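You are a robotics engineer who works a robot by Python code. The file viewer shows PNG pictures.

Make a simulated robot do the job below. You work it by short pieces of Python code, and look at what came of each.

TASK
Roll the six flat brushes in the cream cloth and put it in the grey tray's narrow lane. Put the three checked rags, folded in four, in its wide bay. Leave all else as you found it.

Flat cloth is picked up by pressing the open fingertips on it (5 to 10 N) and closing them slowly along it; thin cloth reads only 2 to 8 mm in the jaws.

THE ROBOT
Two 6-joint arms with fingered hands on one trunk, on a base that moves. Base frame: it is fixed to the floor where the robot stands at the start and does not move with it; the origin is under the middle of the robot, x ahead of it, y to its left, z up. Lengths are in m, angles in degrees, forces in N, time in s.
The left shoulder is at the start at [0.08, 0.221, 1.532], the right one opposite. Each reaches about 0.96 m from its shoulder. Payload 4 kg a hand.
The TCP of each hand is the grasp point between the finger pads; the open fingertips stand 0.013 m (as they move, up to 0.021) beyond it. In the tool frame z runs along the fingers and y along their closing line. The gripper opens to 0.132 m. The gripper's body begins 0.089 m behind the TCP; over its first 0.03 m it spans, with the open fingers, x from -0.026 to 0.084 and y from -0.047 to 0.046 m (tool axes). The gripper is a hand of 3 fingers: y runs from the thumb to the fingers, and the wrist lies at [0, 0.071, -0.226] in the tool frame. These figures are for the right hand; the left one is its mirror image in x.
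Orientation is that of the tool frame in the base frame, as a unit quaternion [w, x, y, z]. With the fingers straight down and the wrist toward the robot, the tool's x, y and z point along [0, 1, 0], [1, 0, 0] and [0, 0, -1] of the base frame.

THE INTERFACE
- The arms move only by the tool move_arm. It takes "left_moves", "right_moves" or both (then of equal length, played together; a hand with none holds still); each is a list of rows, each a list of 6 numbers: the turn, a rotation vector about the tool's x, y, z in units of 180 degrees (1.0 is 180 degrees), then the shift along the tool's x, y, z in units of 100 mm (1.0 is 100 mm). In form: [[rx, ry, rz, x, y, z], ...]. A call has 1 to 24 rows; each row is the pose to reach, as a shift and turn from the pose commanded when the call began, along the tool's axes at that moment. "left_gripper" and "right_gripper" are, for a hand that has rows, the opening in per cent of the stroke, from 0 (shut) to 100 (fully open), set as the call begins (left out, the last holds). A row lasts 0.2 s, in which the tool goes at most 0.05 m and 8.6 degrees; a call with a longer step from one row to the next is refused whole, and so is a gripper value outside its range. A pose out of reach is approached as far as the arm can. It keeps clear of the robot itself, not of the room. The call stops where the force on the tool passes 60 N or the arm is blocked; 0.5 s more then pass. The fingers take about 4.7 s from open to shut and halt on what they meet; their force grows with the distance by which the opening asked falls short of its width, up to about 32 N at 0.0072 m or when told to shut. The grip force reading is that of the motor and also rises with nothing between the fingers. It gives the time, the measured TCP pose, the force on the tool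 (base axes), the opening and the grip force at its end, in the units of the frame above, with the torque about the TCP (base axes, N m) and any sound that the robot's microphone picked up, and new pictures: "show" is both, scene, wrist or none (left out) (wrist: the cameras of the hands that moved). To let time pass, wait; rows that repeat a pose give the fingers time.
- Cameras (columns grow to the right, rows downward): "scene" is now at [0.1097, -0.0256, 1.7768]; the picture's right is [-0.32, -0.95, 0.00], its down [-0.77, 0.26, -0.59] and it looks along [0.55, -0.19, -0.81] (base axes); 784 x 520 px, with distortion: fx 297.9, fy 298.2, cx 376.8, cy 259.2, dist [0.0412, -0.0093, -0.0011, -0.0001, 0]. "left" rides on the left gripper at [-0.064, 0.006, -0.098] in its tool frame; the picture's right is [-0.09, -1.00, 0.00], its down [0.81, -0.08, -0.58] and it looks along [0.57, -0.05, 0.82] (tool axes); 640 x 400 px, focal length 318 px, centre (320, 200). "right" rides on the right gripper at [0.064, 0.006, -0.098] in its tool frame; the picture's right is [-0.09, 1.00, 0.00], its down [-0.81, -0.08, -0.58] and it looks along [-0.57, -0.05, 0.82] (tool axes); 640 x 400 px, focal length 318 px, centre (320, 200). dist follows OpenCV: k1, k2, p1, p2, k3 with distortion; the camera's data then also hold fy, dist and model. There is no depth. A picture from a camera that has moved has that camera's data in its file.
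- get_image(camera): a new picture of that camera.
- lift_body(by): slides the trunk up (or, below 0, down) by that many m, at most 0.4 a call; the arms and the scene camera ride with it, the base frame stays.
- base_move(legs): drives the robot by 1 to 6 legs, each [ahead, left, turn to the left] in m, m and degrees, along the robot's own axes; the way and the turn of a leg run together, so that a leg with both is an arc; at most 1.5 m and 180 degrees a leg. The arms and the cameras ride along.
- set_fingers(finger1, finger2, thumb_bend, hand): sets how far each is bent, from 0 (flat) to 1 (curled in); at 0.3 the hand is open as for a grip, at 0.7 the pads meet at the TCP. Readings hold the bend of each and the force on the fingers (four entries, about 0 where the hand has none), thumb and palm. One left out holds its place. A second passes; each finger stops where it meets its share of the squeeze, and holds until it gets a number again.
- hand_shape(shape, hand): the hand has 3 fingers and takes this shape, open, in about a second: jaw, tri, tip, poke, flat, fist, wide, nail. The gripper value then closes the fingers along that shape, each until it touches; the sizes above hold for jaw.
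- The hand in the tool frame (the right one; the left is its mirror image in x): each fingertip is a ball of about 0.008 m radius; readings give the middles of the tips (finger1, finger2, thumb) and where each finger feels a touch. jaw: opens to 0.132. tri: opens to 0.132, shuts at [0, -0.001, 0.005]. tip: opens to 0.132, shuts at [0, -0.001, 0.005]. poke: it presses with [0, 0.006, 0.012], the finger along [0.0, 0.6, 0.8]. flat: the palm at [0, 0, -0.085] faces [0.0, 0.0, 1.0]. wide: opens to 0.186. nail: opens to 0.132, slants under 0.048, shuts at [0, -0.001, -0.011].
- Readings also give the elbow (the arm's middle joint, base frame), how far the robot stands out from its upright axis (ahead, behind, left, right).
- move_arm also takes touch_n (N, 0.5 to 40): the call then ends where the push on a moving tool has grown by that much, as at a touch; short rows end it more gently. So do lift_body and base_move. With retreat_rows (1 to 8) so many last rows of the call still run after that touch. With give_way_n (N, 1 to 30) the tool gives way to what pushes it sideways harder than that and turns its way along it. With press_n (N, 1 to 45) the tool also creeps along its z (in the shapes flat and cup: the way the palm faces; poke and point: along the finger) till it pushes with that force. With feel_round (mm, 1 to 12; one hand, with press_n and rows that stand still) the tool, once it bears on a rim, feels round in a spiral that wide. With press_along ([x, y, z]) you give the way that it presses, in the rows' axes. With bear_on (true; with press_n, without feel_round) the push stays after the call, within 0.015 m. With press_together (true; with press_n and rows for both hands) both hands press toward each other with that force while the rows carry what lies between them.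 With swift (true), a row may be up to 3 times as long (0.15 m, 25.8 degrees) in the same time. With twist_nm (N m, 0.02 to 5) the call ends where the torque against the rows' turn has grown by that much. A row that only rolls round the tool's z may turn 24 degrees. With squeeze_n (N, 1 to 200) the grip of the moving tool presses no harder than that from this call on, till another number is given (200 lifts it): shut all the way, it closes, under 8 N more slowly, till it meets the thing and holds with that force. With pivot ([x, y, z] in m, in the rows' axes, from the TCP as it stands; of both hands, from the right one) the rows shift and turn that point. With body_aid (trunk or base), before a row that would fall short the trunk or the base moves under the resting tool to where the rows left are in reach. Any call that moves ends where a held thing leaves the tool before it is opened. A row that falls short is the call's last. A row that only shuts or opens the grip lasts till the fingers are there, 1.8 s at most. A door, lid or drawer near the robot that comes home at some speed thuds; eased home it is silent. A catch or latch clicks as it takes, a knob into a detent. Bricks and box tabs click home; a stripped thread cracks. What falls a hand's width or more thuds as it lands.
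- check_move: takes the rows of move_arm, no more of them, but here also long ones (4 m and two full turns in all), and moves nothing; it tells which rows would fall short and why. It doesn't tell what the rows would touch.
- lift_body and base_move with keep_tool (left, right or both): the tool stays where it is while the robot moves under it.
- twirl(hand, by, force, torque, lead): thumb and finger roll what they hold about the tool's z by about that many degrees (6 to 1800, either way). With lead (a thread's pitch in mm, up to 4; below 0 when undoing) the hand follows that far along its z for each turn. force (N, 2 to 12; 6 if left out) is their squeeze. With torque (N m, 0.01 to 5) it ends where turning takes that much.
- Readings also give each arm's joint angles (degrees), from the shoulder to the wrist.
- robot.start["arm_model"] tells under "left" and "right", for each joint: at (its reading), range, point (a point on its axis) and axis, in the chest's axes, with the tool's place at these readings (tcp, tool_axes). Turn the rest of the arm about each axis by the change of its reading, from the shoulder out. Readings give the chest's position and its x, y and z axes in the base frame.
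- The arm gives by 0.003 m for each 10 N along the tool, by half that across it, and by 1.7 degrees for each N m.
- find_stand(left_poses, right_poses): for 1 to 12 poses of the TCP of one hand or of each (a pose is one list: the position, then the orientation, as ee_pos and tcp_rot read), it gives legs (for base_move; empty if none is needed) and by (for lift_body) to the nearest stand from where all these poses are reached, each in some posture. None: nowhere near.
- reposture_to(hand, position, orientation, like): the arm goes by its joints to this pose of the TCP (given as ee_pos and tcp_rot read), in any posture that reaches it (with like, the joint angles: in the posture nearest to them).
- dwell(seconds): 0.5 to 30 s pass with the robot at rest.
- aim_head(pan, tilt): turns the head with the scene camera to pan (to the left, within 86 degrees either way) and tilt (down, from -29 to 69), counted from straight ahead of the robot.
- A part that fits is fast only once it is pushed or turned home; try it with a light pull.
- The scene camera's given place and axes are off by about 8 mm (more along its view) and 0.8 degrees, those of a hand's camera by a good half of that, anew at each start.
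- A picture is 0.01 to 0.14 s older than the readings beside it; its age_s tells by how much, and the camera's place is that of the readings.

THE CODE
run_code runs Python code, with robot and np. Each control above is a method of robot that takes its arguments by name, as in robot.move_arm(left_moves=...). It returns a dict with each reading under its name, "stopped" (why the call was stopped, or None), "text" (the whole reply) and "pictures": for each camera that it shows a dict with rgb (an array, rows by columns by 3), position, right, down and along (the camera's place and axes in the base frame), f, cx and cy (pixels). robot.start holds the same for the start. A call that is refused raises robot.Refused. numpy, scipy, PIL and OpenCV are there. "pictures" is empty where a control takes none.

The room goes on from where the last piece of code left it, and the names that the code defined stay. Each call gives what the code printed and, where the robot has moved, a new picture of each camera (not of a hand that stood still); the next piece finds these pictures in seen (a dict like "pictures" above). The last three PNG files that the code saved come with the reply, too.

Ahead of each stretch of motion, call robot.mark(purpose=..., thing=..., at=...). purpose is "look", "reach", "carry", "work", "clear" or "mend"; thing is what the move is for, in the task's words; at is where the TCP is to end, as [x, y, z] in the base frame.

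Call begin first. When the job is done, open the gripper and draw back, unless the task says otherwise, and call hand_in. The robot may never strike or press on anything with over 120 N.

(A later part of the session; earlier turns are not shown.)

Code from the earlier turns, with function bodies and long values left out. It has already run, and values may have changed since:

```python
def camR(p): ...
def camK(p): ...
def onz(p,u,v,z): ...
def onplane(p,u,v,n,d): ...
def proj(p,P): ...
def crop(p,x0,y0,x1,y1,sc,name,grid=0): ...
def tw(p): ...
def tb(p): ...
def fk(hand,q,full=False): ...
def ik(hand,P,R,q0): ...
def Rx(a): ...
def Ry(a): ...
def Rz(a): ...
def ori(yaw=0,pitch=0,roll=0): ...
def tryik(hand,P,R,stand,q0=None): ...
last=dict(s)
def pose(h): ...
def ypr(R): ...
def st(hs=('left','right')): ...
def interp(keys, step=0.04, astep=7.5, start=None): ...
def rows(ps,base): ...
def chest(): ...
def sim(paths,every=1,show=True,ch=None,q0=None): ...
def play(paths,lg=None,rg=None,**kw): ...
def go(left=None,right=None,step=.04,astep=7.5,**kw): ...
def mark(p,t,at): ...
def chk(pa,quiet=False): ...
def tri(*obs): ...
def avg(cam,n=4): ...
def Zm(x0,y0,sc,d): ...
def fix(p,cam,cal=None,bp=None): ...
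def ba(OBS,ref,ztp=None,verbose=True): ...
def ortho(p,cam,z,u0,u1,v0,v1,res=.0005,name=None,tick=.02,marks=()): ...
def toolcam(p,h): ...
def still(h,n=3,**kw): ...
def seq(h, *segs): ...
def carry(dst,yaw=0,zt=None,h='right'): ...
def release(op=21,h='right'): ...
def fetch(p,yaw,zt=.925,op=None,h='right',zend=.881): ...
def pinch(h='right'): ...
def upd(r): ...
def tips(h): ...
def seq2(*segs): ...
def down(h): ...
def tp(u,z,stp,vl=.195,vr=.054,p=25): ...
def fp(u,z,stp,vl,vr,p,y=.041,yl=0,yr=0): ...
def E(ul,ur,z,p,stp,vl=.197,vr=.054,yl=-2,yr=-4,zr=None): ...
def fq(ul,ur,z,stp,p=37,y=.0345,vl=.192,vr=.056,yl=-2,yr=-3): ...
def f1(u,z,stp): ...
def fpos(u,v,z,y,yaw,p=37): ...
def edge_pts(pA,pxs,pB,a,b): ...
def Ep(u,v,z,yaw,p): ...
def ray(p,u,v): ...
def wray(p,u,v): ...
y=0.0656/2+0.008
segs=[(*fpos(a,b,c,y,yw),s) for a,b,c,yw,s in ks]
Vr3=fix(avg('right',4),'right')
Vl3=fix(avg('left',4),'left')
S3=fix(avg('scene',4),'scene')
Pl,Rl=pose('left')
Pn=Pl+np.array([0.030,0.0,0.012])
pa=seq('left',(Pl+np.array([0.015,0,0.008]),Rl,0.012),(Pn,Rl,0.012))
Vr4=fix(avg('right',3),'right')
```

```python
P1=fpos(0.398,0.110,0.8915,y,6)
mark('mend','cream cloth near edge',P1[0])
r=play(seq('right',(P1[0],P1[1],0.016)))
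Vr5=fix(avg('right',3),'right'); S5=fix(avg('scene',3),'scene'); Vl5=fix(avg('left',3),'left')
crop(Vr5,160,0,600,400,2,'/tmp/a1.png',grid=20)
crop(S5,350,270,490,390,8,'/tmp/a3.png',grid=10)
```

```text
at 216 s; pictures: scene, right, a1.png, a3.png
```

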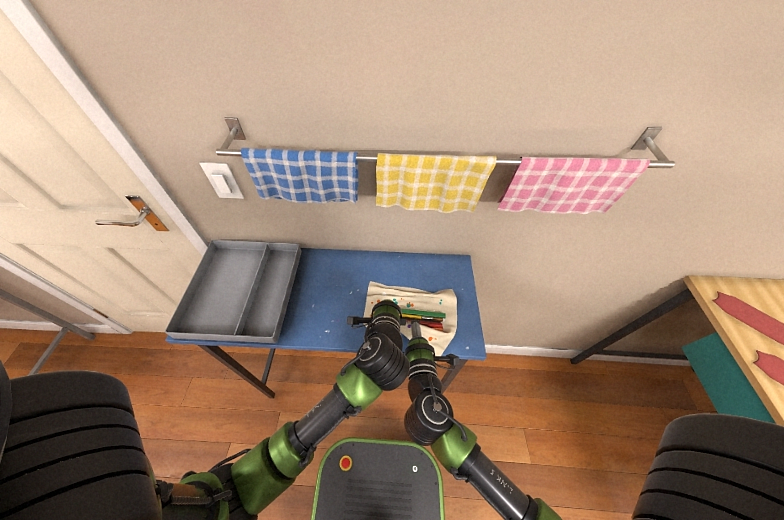

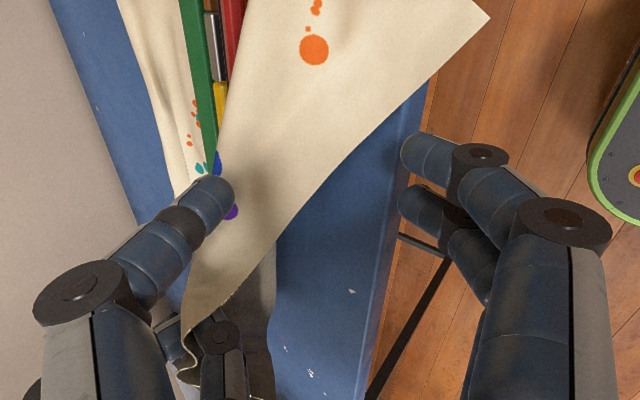

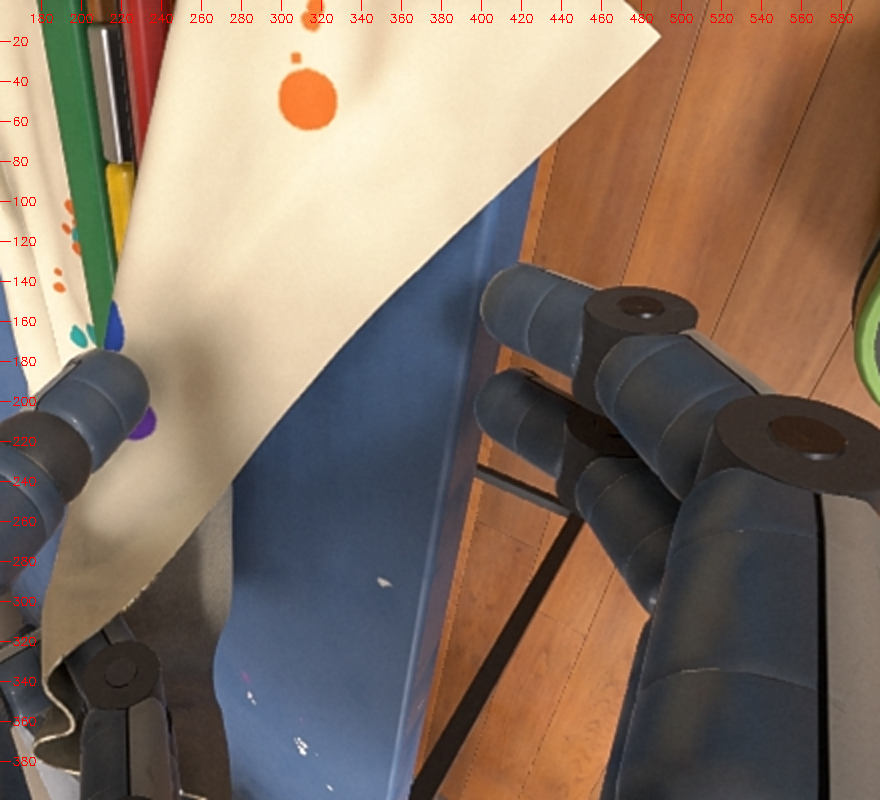

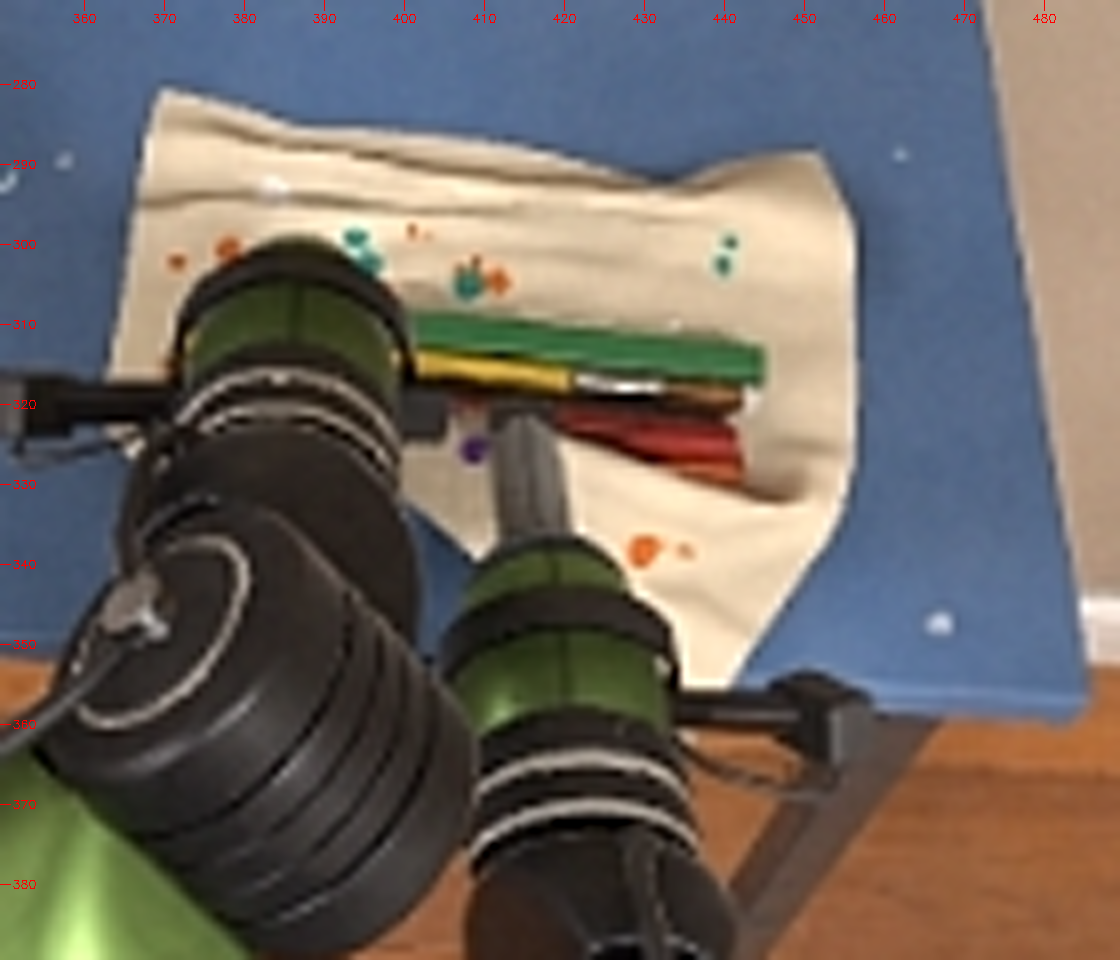

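```python
print('orange',tri((Vr4,377,27),(Vr5,313.5,49)), tri((Vr5,313.5,49),(S5,430,338.3)))
print('corner',tri((Vr5,490,17),(S5,435.5,362.3)))
def trace(p,cols):
    g=p['rgb'].astype(float); out=[]
    return out
e4=[(590,0),(507,65),(450,103),(406,138),(360,190),(300,268)]
for i,(px,a,b) in enumerate([((470,36),e4[0],e4[1]),((428,78),e4[0],e4[1]),((385,119),e4[1],e4[2]),((345,159),e4[2],e4[3]),((310,197),e4[3],e4[4]),((276,240),e4[4],e4[5])]):
    print(px,edge_pts(Vr5,[px],Vr4,a,b))
print(edge_pts(Vr5,[(345,159),(310,197),(276,240)],S5,(401,333),(409,340)))
```

```text
orange (array([0.4523, 0.0658, 0.8934]), [4.6, 3.9]) (array([0.452 , 0.067 , 0.8932]), [0.6, 0.1])
corner (array([0.3934, 0.0527, 0.8773]), [0.8, 0.1])
(470, 36) [array([0.405 , 0.0623, 0.8467])]
(428, 78) [array([0.42  , 0.0825, 0.843 ])]
(385, 119) [array([0.458 , 0.1249, 0.8012])]
(345, 159) [array([0.4829, 0.1612, 0.8101])]
(310, 197) [array([0.4637, 0.1516, 0.8796])]
(276, 240) [array([0.4628, 0.163 , 0.9112])]
[array([0.4349, 0.1119, 0.8906]), array([0.4459, 0.1314, 0.9026]), array([0.4514, 0.1486, 0.9222])]
at 216 s; pictures: none, as the robot has not moved
```

```python
ks=[(0.381,0.094,0.876,5,40,0.025),(0.378,0.062,0.857,4,45,0.025),(0.386,0.057,0.855,4,45,0.02)]
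segs=[(*fpos(a,b,c,y,yw,p),s) for a,b,c,yw,p,s in ks]
mark('reach','cream cloth near corner',fpos(0.4058,0.057,0.855,y,4,45)[0])
pa=seq('right',*segs)
if chk(pa):
    r=play(pa)
st(['right']); print(tips('right'))
Vr6=fix(avg('right',3),'right')
crop(Vr6,200,0,600,300,3,'/tmp/a1.png',grid=20)
```

```text
every row is in reach
right fingertips at the last pose, as now bent (base frame): [[0.379, -0.088, 0.855], [0.386, -0.065, 0.854], [0.439, -0.09, 0.914]]
t 217.2 stopped None
right [0.4106 0.0597 0.8873] ypr [ 3.6 44.8 -0.4] F [-7.7 -0.7  1.1] open 0.0656 grip 0.0 [0.0, 0.0, 0.0, 0.1, 0.1, 0.0] q [-45.7, -37.8, 0.0, 114.7, -96.2, -43.6, -79.5]
[[0.3853 0.045  0.8546]
 [0.3842 0.0687 0.8545]
 [0.4437 0.0629 0.9134]]
at 217 s; pictures: scene, right, a1.png
```

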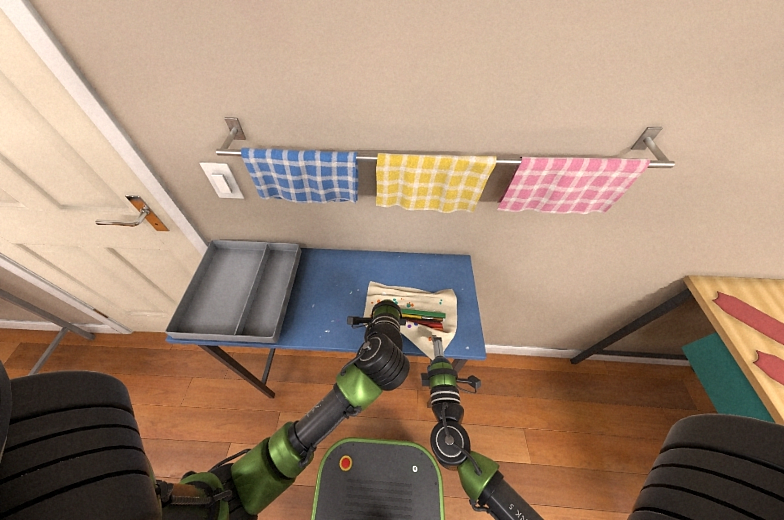

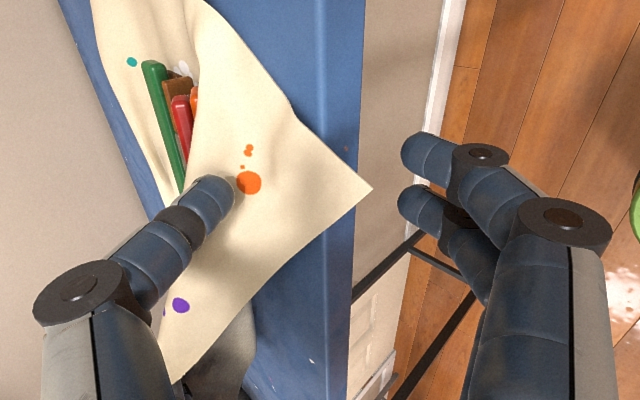

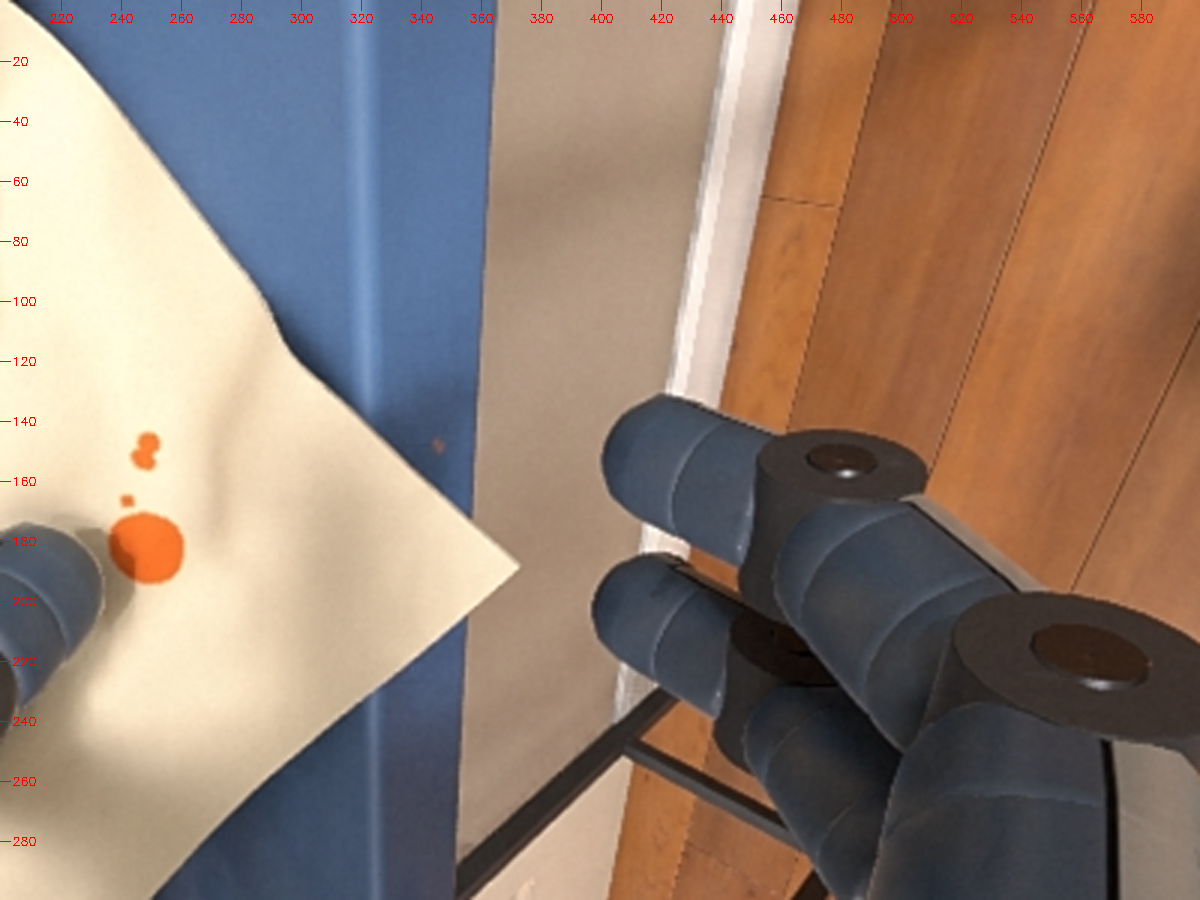

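```python
print('corner',tri((Vr5,490,17),(Vr6,373,188.5)))
print('orange',tri((Vr5,313.5,49),(Vr6,248.5,182)))
for px in [(323,140),(324,230)]: print(tw(onz(Vr6,*px,0.879)))
for px in [(358,140),(354,230)]: print(tw(onz(Vr6,*px,0.860)))
print(edge_pts(Vr5,[(428,78),(385,119)],Vr6,(373,188.5),(290,258)))
print(edge_pts(Vr5,[(345,159),(310,197)],Vr6,(290,258),(240,312)))
```

```text
corner (array([0.3933, 0.0528, 0.8759]), [0.4, 0.4])
orange (array([0.4526, 0.0674, 0.8921]), [0.2, 0.2])
[0.4155 0.0393 0.879 ]
[0.4158 0.0839 0.879 ]
[0.4135 0.0451 0.86  ]
[0.413  0.0942 0.86  ]
[array([0.4084, 0.0737, 0.8788]), array([0.4204, 0.0908, 0.8853])]
[array([0.4369, 0.114 , 0.8872]), array([0.4683, 0.1568, 0.8737])]
at 217 s; pictures: none, as the robot has not moved
```

```python
y2=0.040/2+0.008
A1=fpos(0.4042,0.0555,0.860,y2,6,45); A2=fpos(0.4045,0.0555,0.881,y2,6,45)
print(A1[0],A2[0])
r=play(seq('right',(A1[0],A1[1],0.0025)),rg=30.3)
print(tips('right'), last['right']['opening'] if 'right' in last and isinstance(last['right'],dict) and 'opening' in last['right'] else '')
st(['right'])
Vr7=fix(avg('right',2),'right'); crop(Vr7,200,50,520,290,3,'/tmp/a1.png',grid=20)
```

```text
[0.4204 0.0584 0.8832] [0.4207 0.0584 0.9042]
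[[0.4053 0.0429 0.8603]
 [0.4041 0.0673 0.8587]
 [0.4431 0.0614 0.9004]] 
t 218.7 stopped None
right [0.4205 0.0581 0.8826] ypr [ 5.9 45.1 -0.2] F [-7.8 -0.4  1.3] open 0.0397 grip 0.0 [0.0, 0.0, 0.1, 0.1, 0.0, 0.0] q [-41.2, -37.0, 0.0, 113.4, -99.4, -38.0, -78.7]
at 219 s; pictures: scene, right, a1.png
```

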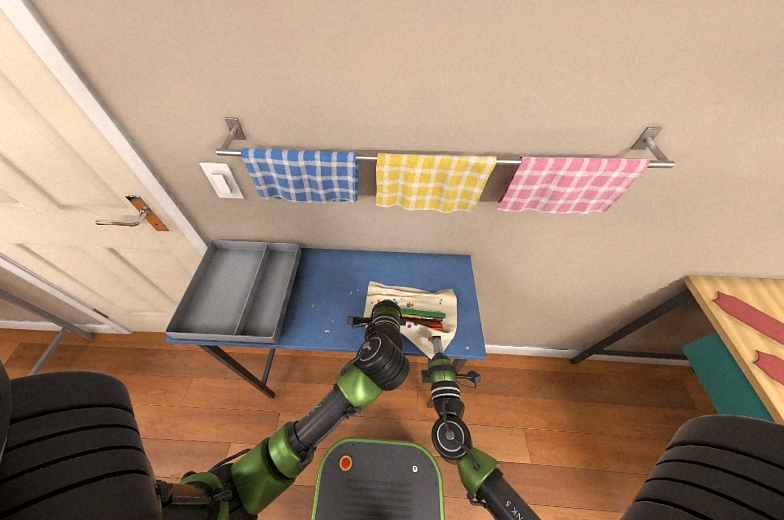

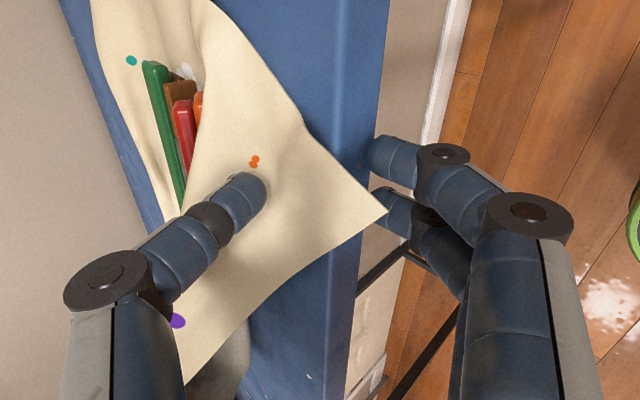

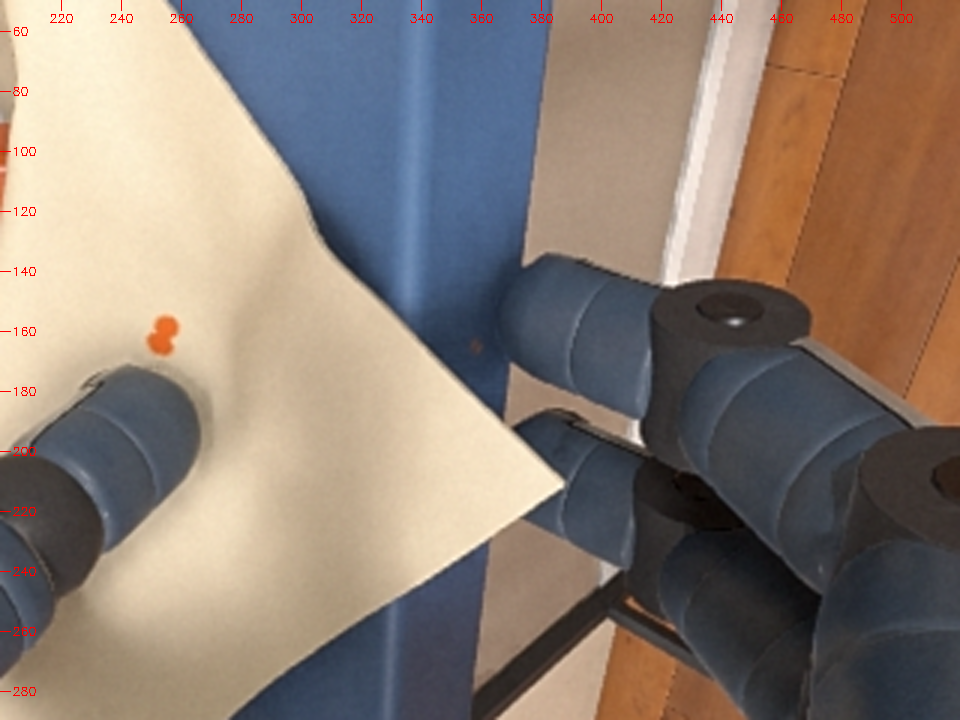

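```python
A2=fpos(0.4040,0.0558,0.880,y2,6,45)
r=play(seq('right',(A2[0],A2[1],0.007)))
print(tips('right')); st(['right'])
Vr8=fix(avg('right',2),'right'); crop(Vr8,200,50,520,290,3,'/tmp/a1.png',grid=20)
```

```text
[[0.4051 0.0438 0.8812]
 [0.4036 0.0682 0.8797]
 [0.4427 0.0626 0.9213]]
t 219.8 stopped None
right [0.4202 0.0591 0.9035] ypr [ 6.7 45.   0.5] F [-7.1 -0.5  0.7] open 0.0397 grip 0.0 [0.0, 0.0, 0.0, 0.1, 0.1, 0.0] q [-40.9, -38.1, 0.0, 117.5, -95.7, -36.8, -83.4]
at 220 s; pictures: scene, right, a1.png
```

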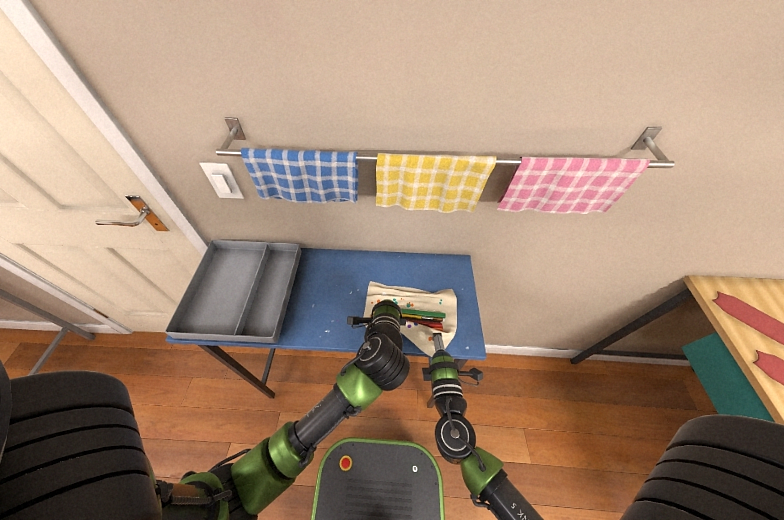

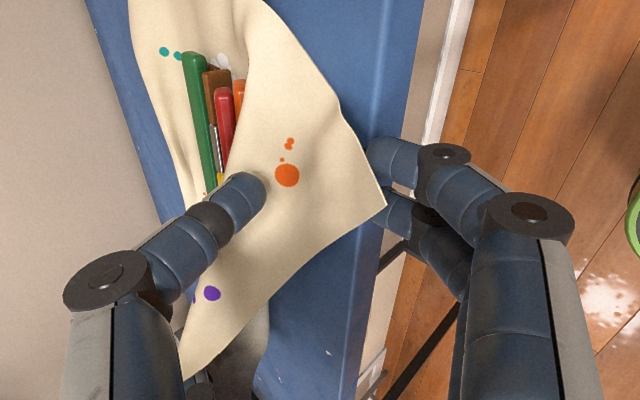

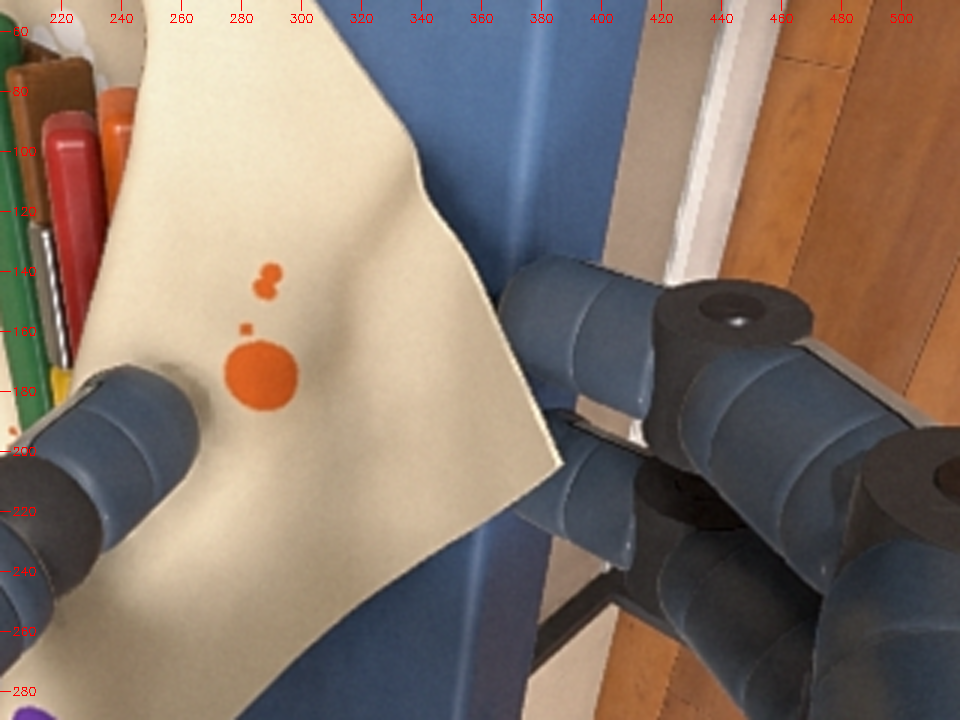

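```python
mark('work','cream cloth near corner',pose('right')[0])
r=still('right',3,rg=0,squeeze_n=200) if 'rg' in still.__code__.co_varnames else upd(robot.move_arm(right_moves=[[0]*6]*3,right_gripper=0,squeeze_n=200))
T=tips('right'); print(T, np.linalg.norm(T[2]-(T[0]+T[1])/2)); st(['right'])
Vr9=fix(avg('right',2),'right'); crop(Vr9,200,50,520,290,3,'/tmp/a1.png',grid=20)
```

```text
[[0.406  0.0438 0.8846]
 [0.4062 0.0681 0.8833]
 [0.416  0.058  0.8986]] 0.017828348212888336
t 225.4 stopped None
right [0.4179 0.0587 0.9031] ypr [ 6.6 44.7  0.5] F [-12.9  -0.7  -0.1] open 0.0058 grip 4.9 [1.8, 4.0, 0.0, 0.1, 0.1, 0.1] q [-41.0, -38.3, 0.0, 117.7, -95.1, -36.8, -83.8]
at 225 s; pictures: scene, right, a1.png
```

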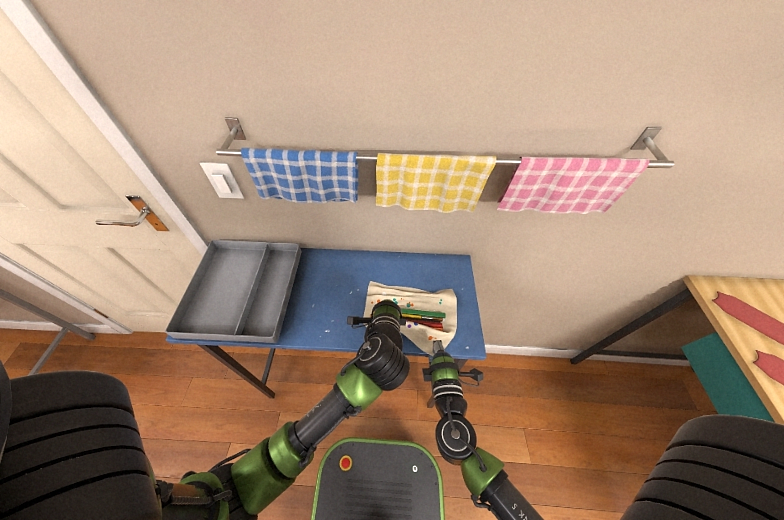

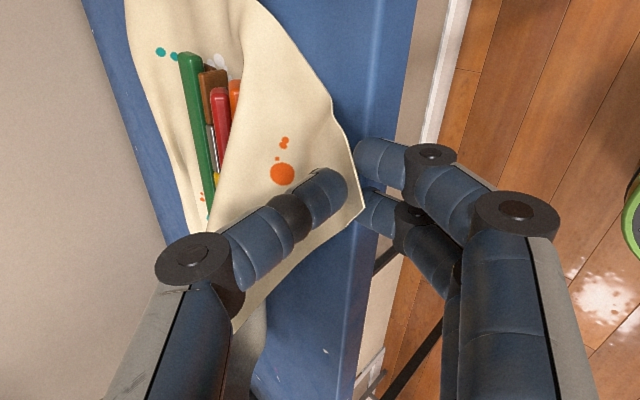

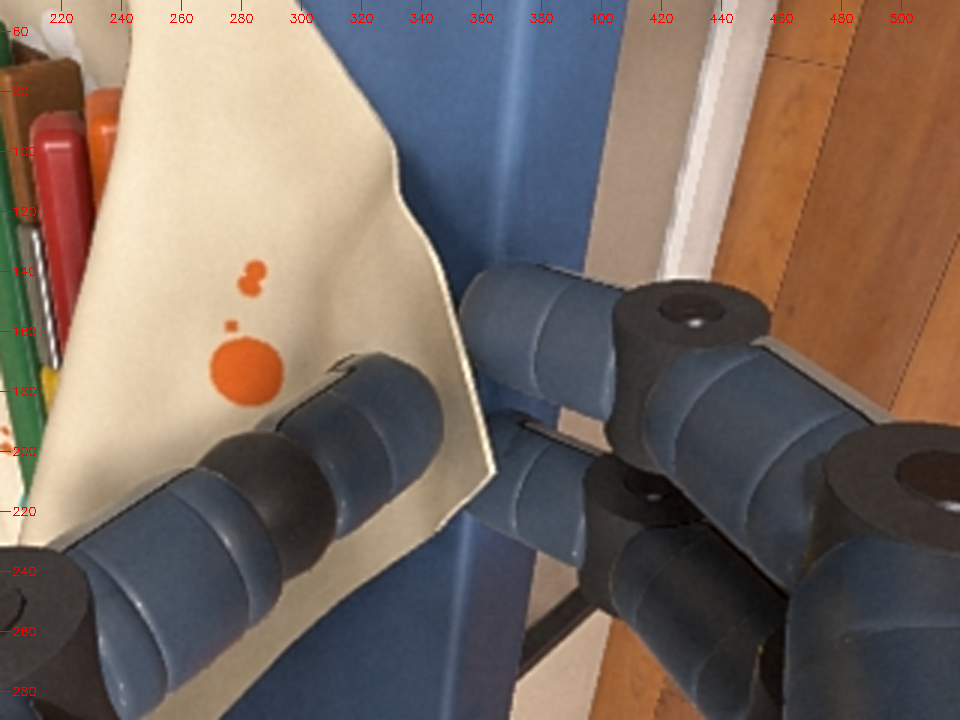

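```python
P,R=pose('right'); print(P)
r=play(seq('right',(P+np.array([-0.006,0,0.0005]),R,0.001)),rg=0)
T=tips('right'); print(T, np.linalg.norm(T[2]-(T[0]+T[1])/2)); st(['right'])
Vr9=fix(avg('right',2),'right'); crop(Vr9,200,50,520,290,3,'/tmp/a1.png',grid=20)
```

```text
[0.4179 0.0587 0.9031]
[[0.4069 0.0463 0.8911]
 [0.4063 0.07   0.8892]
 [0.4127 0.0587 0.8998]] 0.01149402018442637
t 227.4 stopped None
right [0.4145 0.0594 0.9043] ypr [ 6.6 45.   0.5] F [-7.2 -1.   0.6] open 0.0019 grip 13.3 [0.0, 0.1, 0.0, 0.0, 0.1, 0.1] q [-42.7, -38.7, 0.0, 117.9, -95.5, -38.6, -83.2]
at 227 s; pictures: scene, right, a1.png
```

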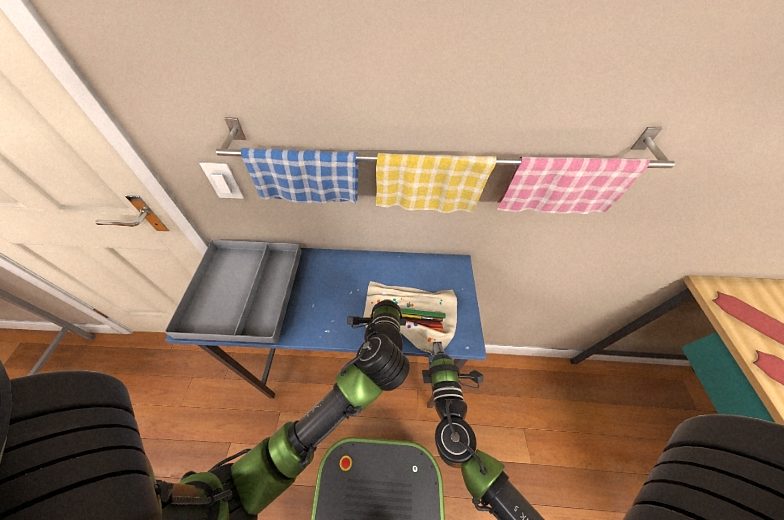

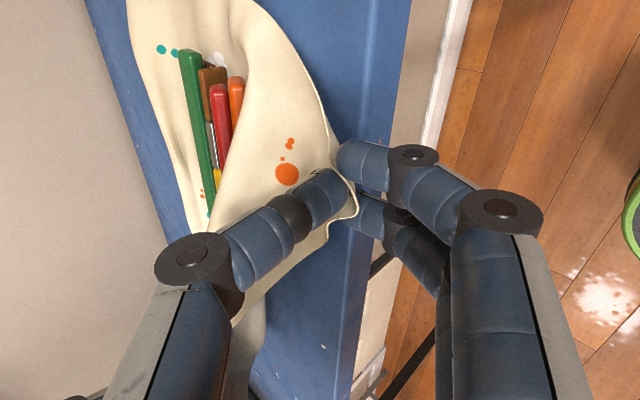

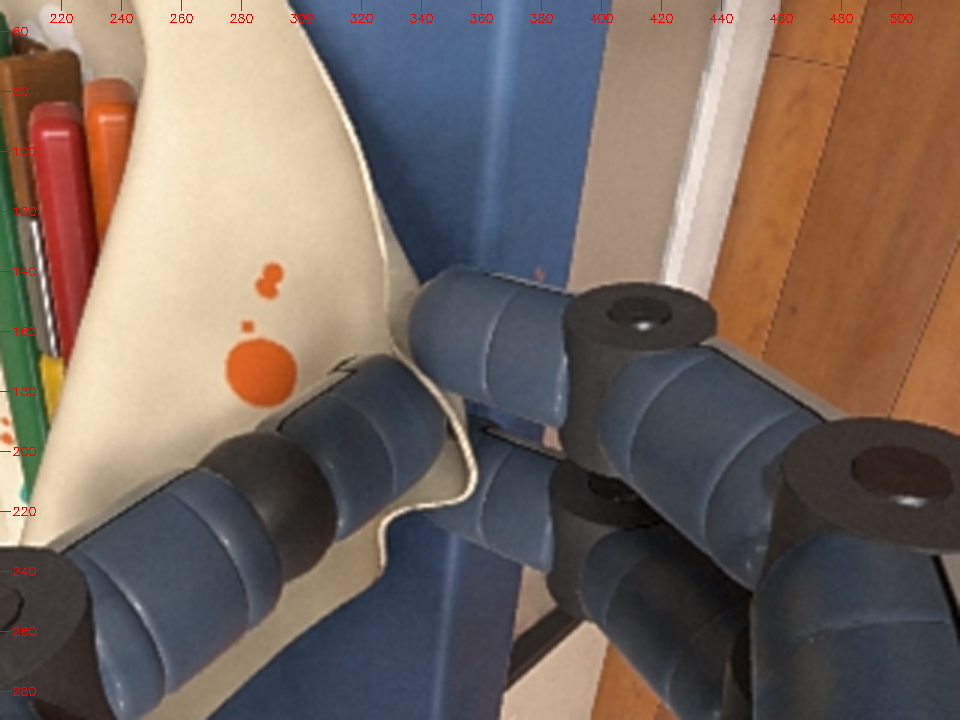

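```python
segs=[(*Ep(0.420,0.040,0.925,2,38),0.015),(*Ep(0.442,0.018,0.947,-3,30),0.015),(*Ep(0.462,0.010,0.956,-6,25),0.015)]
mark('work','cream cloth near flap',segs[-1][0])
pa=seq('right',*segs)
if chk(pa):
    r=play(pa,rg=0)
T=tips('right'); print(T, np.linalg.norm(T[2]-(T[0]+T[1])/2)); st()
Vr9=fix(avg('right',3),'right'); Vl9=fix(avg('left',3),'left'); S9=fix(avg('scene',3),'scene')
crop(Vr9,0,0,640,400,2,'/tmp/a1.png',grid=40); crop(Vl9,0,0,640,400,2,'/tmp/a2.png',grid=40); crop(S9,350,270,490,390,8,'/tmp/a3.png',grid=10)
```

```text
every row is in reach
right fingertips at the last pose, as now bent (base frame): [[0.419, -0.151, 0.95], [0.43, -0.129, 0.95], [0.433, -0.144, 0.957]]
[[ 0.4476 -0.0003  0.9509]
 [ 0.4488  0.0237  0.95  ]
 [ 0.4536  0.011   0.9577]] 0.009060077262363705
t 229.7 stopped None
left [0.4666 0.1915 0.9629] ypr [-2.  25.2  0. ] F [-1.2 -1.6 -1.4] open 0.0 grip 32.0 [0.0, 0.0, 0.0, 0.0, 0.1, 0.0] q [-48.2, -12.9, 0.0, 122.6, -47.5, -63.5, -131.1]
right [0.4595 0.01   0.9599] ypr [-5.9 25.1 -0. ] F [-4.9  0.8 -0.1] open 0.0022 grip 31.1 [0.0, 0.1, 0.0, 0.0, 0.0, 0.0] q [-15.2, -29.0, 0.0, 133.5, -26.0, -43.8, -149.2]
at 230 s; pictures: scene, right, a1.png, a2.png, a3.png
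```

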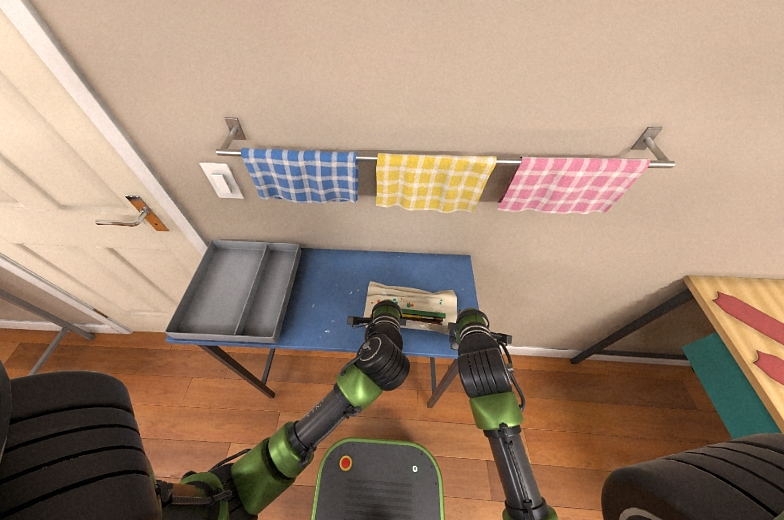

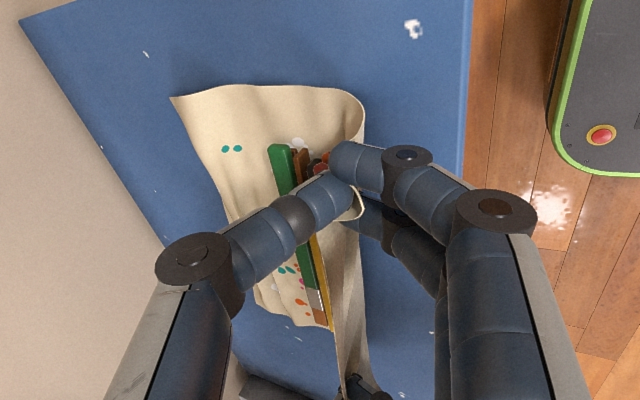

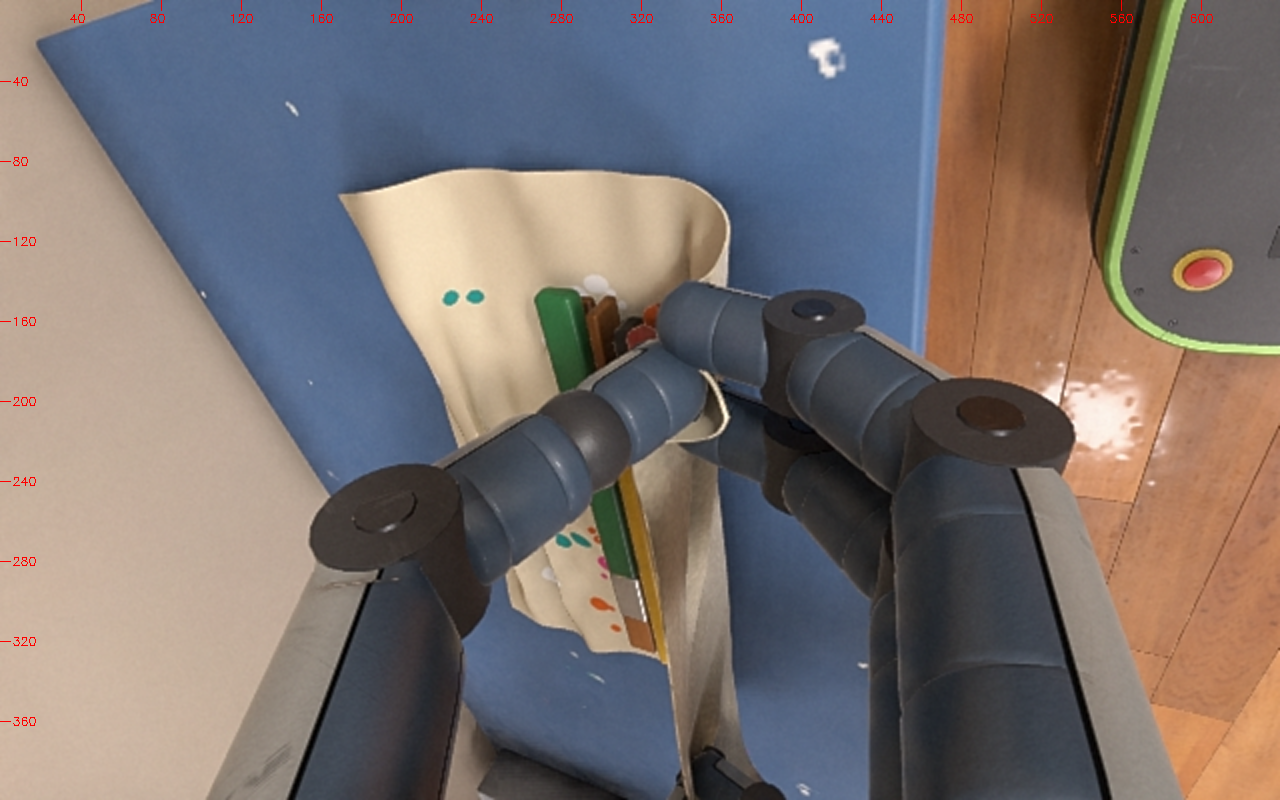

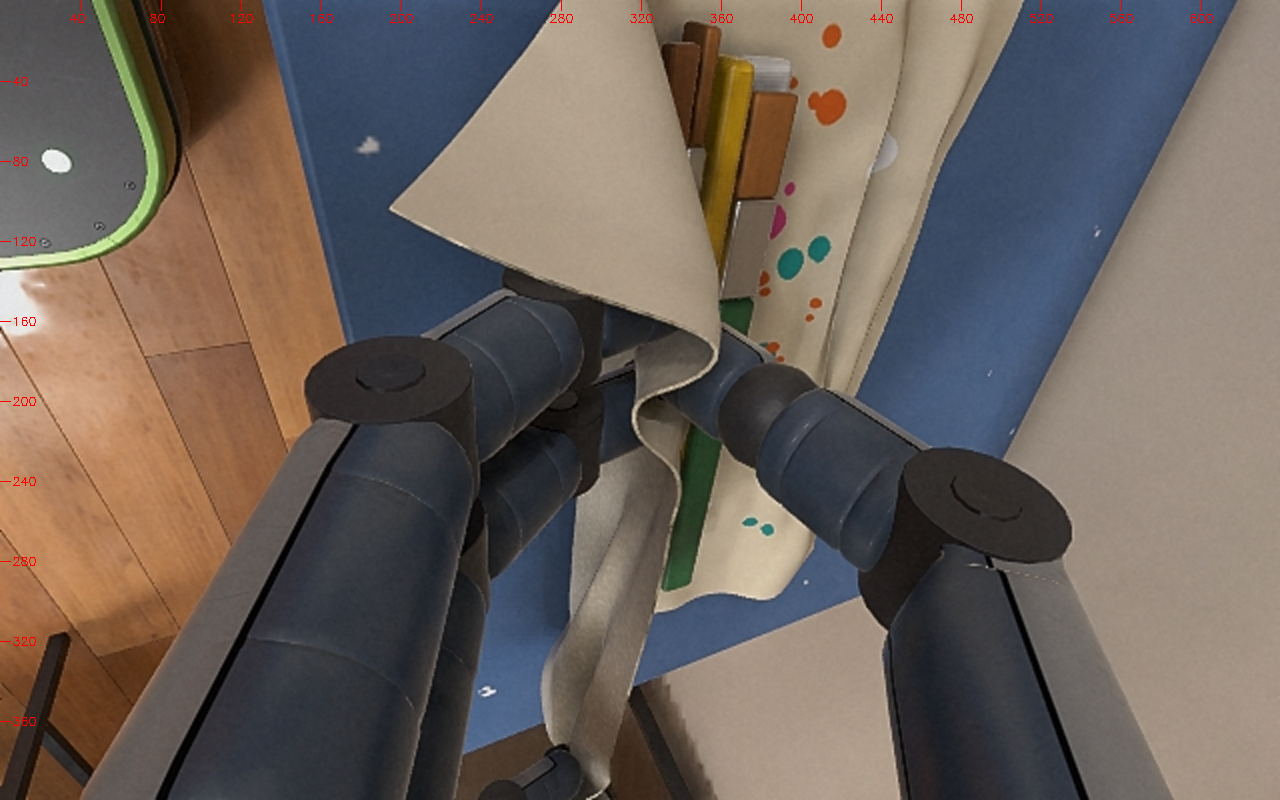

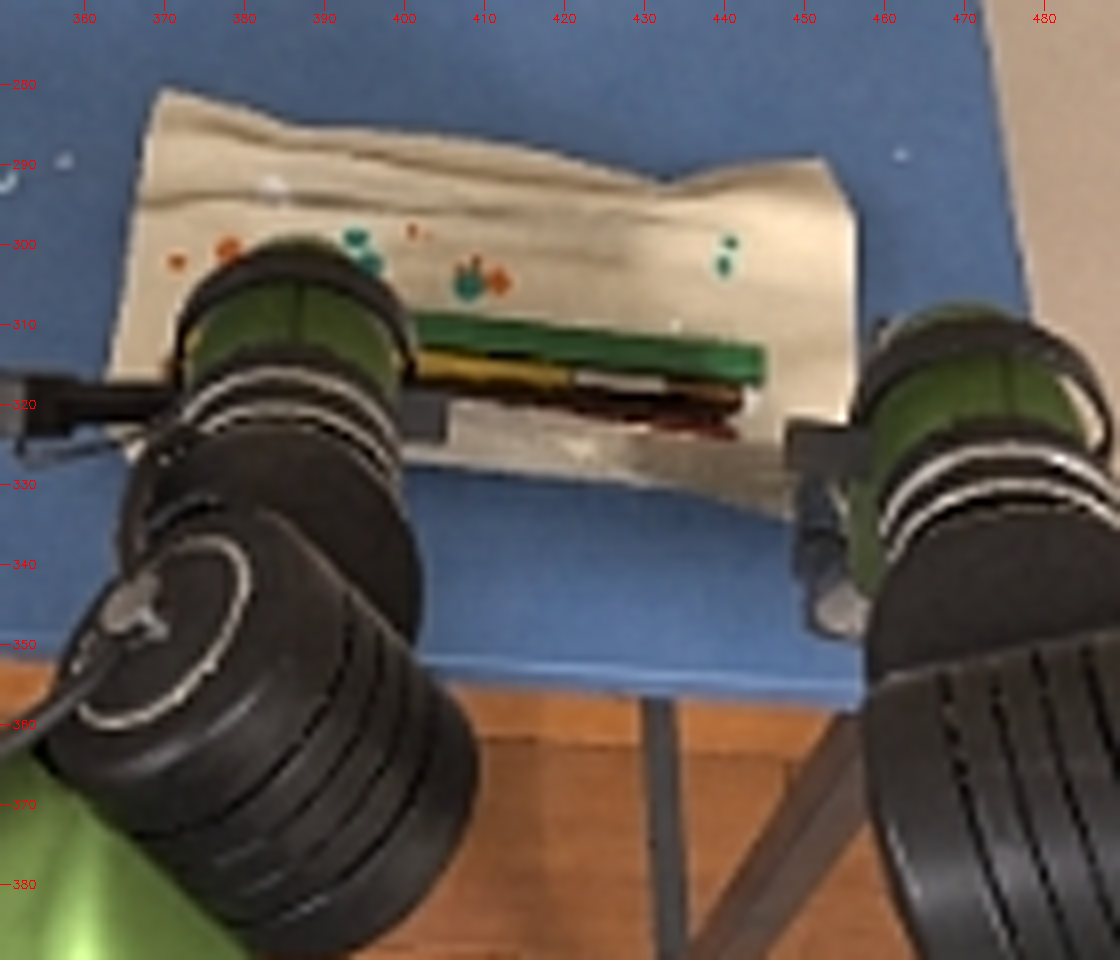

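```python
def poff(h):
    P,R=pose(h); T=tips(h); c=((T[0]+T[1])/2+T[2])/2
    Rm=R.as_matrix() if hasattr(R,'as_matrix') else R
    return Rm.T@(c-P), c
def Pp(h,u,v,z,yaw,p,off):
    R=ori(yaw,p); Rm=R.as_matrix() if hasattr(R,'as_matrix') else R
    return np.array([u,v,z])-Rm@off, R
ol,cl=poff('left'); orr,cr=poff('right'); print(ol,cl,orr,cr)
Lk=[(0.487,0.963),(0.507,0.959),(0.524,0.947),(0.535,0.930),(0.539,0.915)]
Rk=[(0.477,0.964),(0.500,0.961),(0.519,0.949),(0.531,0.931),(0.535,0.914)]
segs=[(Pp('left',a[0],0.1912,a[1],-2,25,ol),Pp('right',b[0],0.0125,b[1],-6,25+i*0.6,orr),0.014) for i,(a,b) in enumerate(zip(Lk,Rk))]
mark('work','cream cloth near flap over the brushes',segs[-1][0][0])
pa=seq2(*segs)
if chk(pa):
    r=play(pa)
st(); print(tips('left'),tips('right'))
Vr9=fix(avg('right',3),'right'); Vl9=fix(avg('left',3),'left'); S9=fix(avg('scene',3),'scene')
crop(Vr9,0,0,640,400,2,'/tmp/a1.png',grid=40); crop(Vl9,0,0,640,400,2,'/tmp/a2.png',grid=40); crop(S9,350,260,490,380,8,'/tmp/a3.png',grid=10)
```

```text
[ 0.0002 -0.0019  0.0041] [0.47   0.1912 0.9601] [-0.0003  0.0104  0.0016] [0.4509 0.0114 0.9541]
every row is in reach
left fingertips at the last pose, as now bent (base frame): [[0.574, 0.011, 0.912], [0.566, -0.011, 0.913], [0.574, -0.002, 0.918]]
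right fingertips at the last pose, as now bent (base frame): [[0.501, -0.179, 0.912], [0.51, -0.157, 0.911], [0.51, -0.171, 0.918]]
t 233.2 stopped None
left [0.5352 0.1914 0.9183] ypr [-1.9 25.  -0.4] F [-0.1 -1.3  0.1] open 0.0 grip 31.9 [0.1, 0.1, 0.1, 0.1, 0.1, 0.0] q [-39.3, -6.5, 0.0, 109.2, -44.2, -52.5, -131.9]
right [0.5429 0.0101 0.9205] ypr [-6.4 27.2  0.1] F [-4.9  0.6  0. ] open 0.0022 grip 31.6 [0.0, 0.0, 0.0, 0.0, 0.1, 0.1] q [-10.9, -17.4, 0.0, 118.2, -24.2, -37.0, -150.8]
[[0.536  0.2034 0.912 ]
 [0.5362 0.1791 0.9133]
 [0.5412 0.191  0.9182]] [[ 0.5312 -0.      0.911 ]
 [ 0.5343  0.0239  0.9118]
 [ 0.537   0.0112  0.9181]]
at 233 s; pictures: scene, right, left, a1.png, a2.png, a3.png
```

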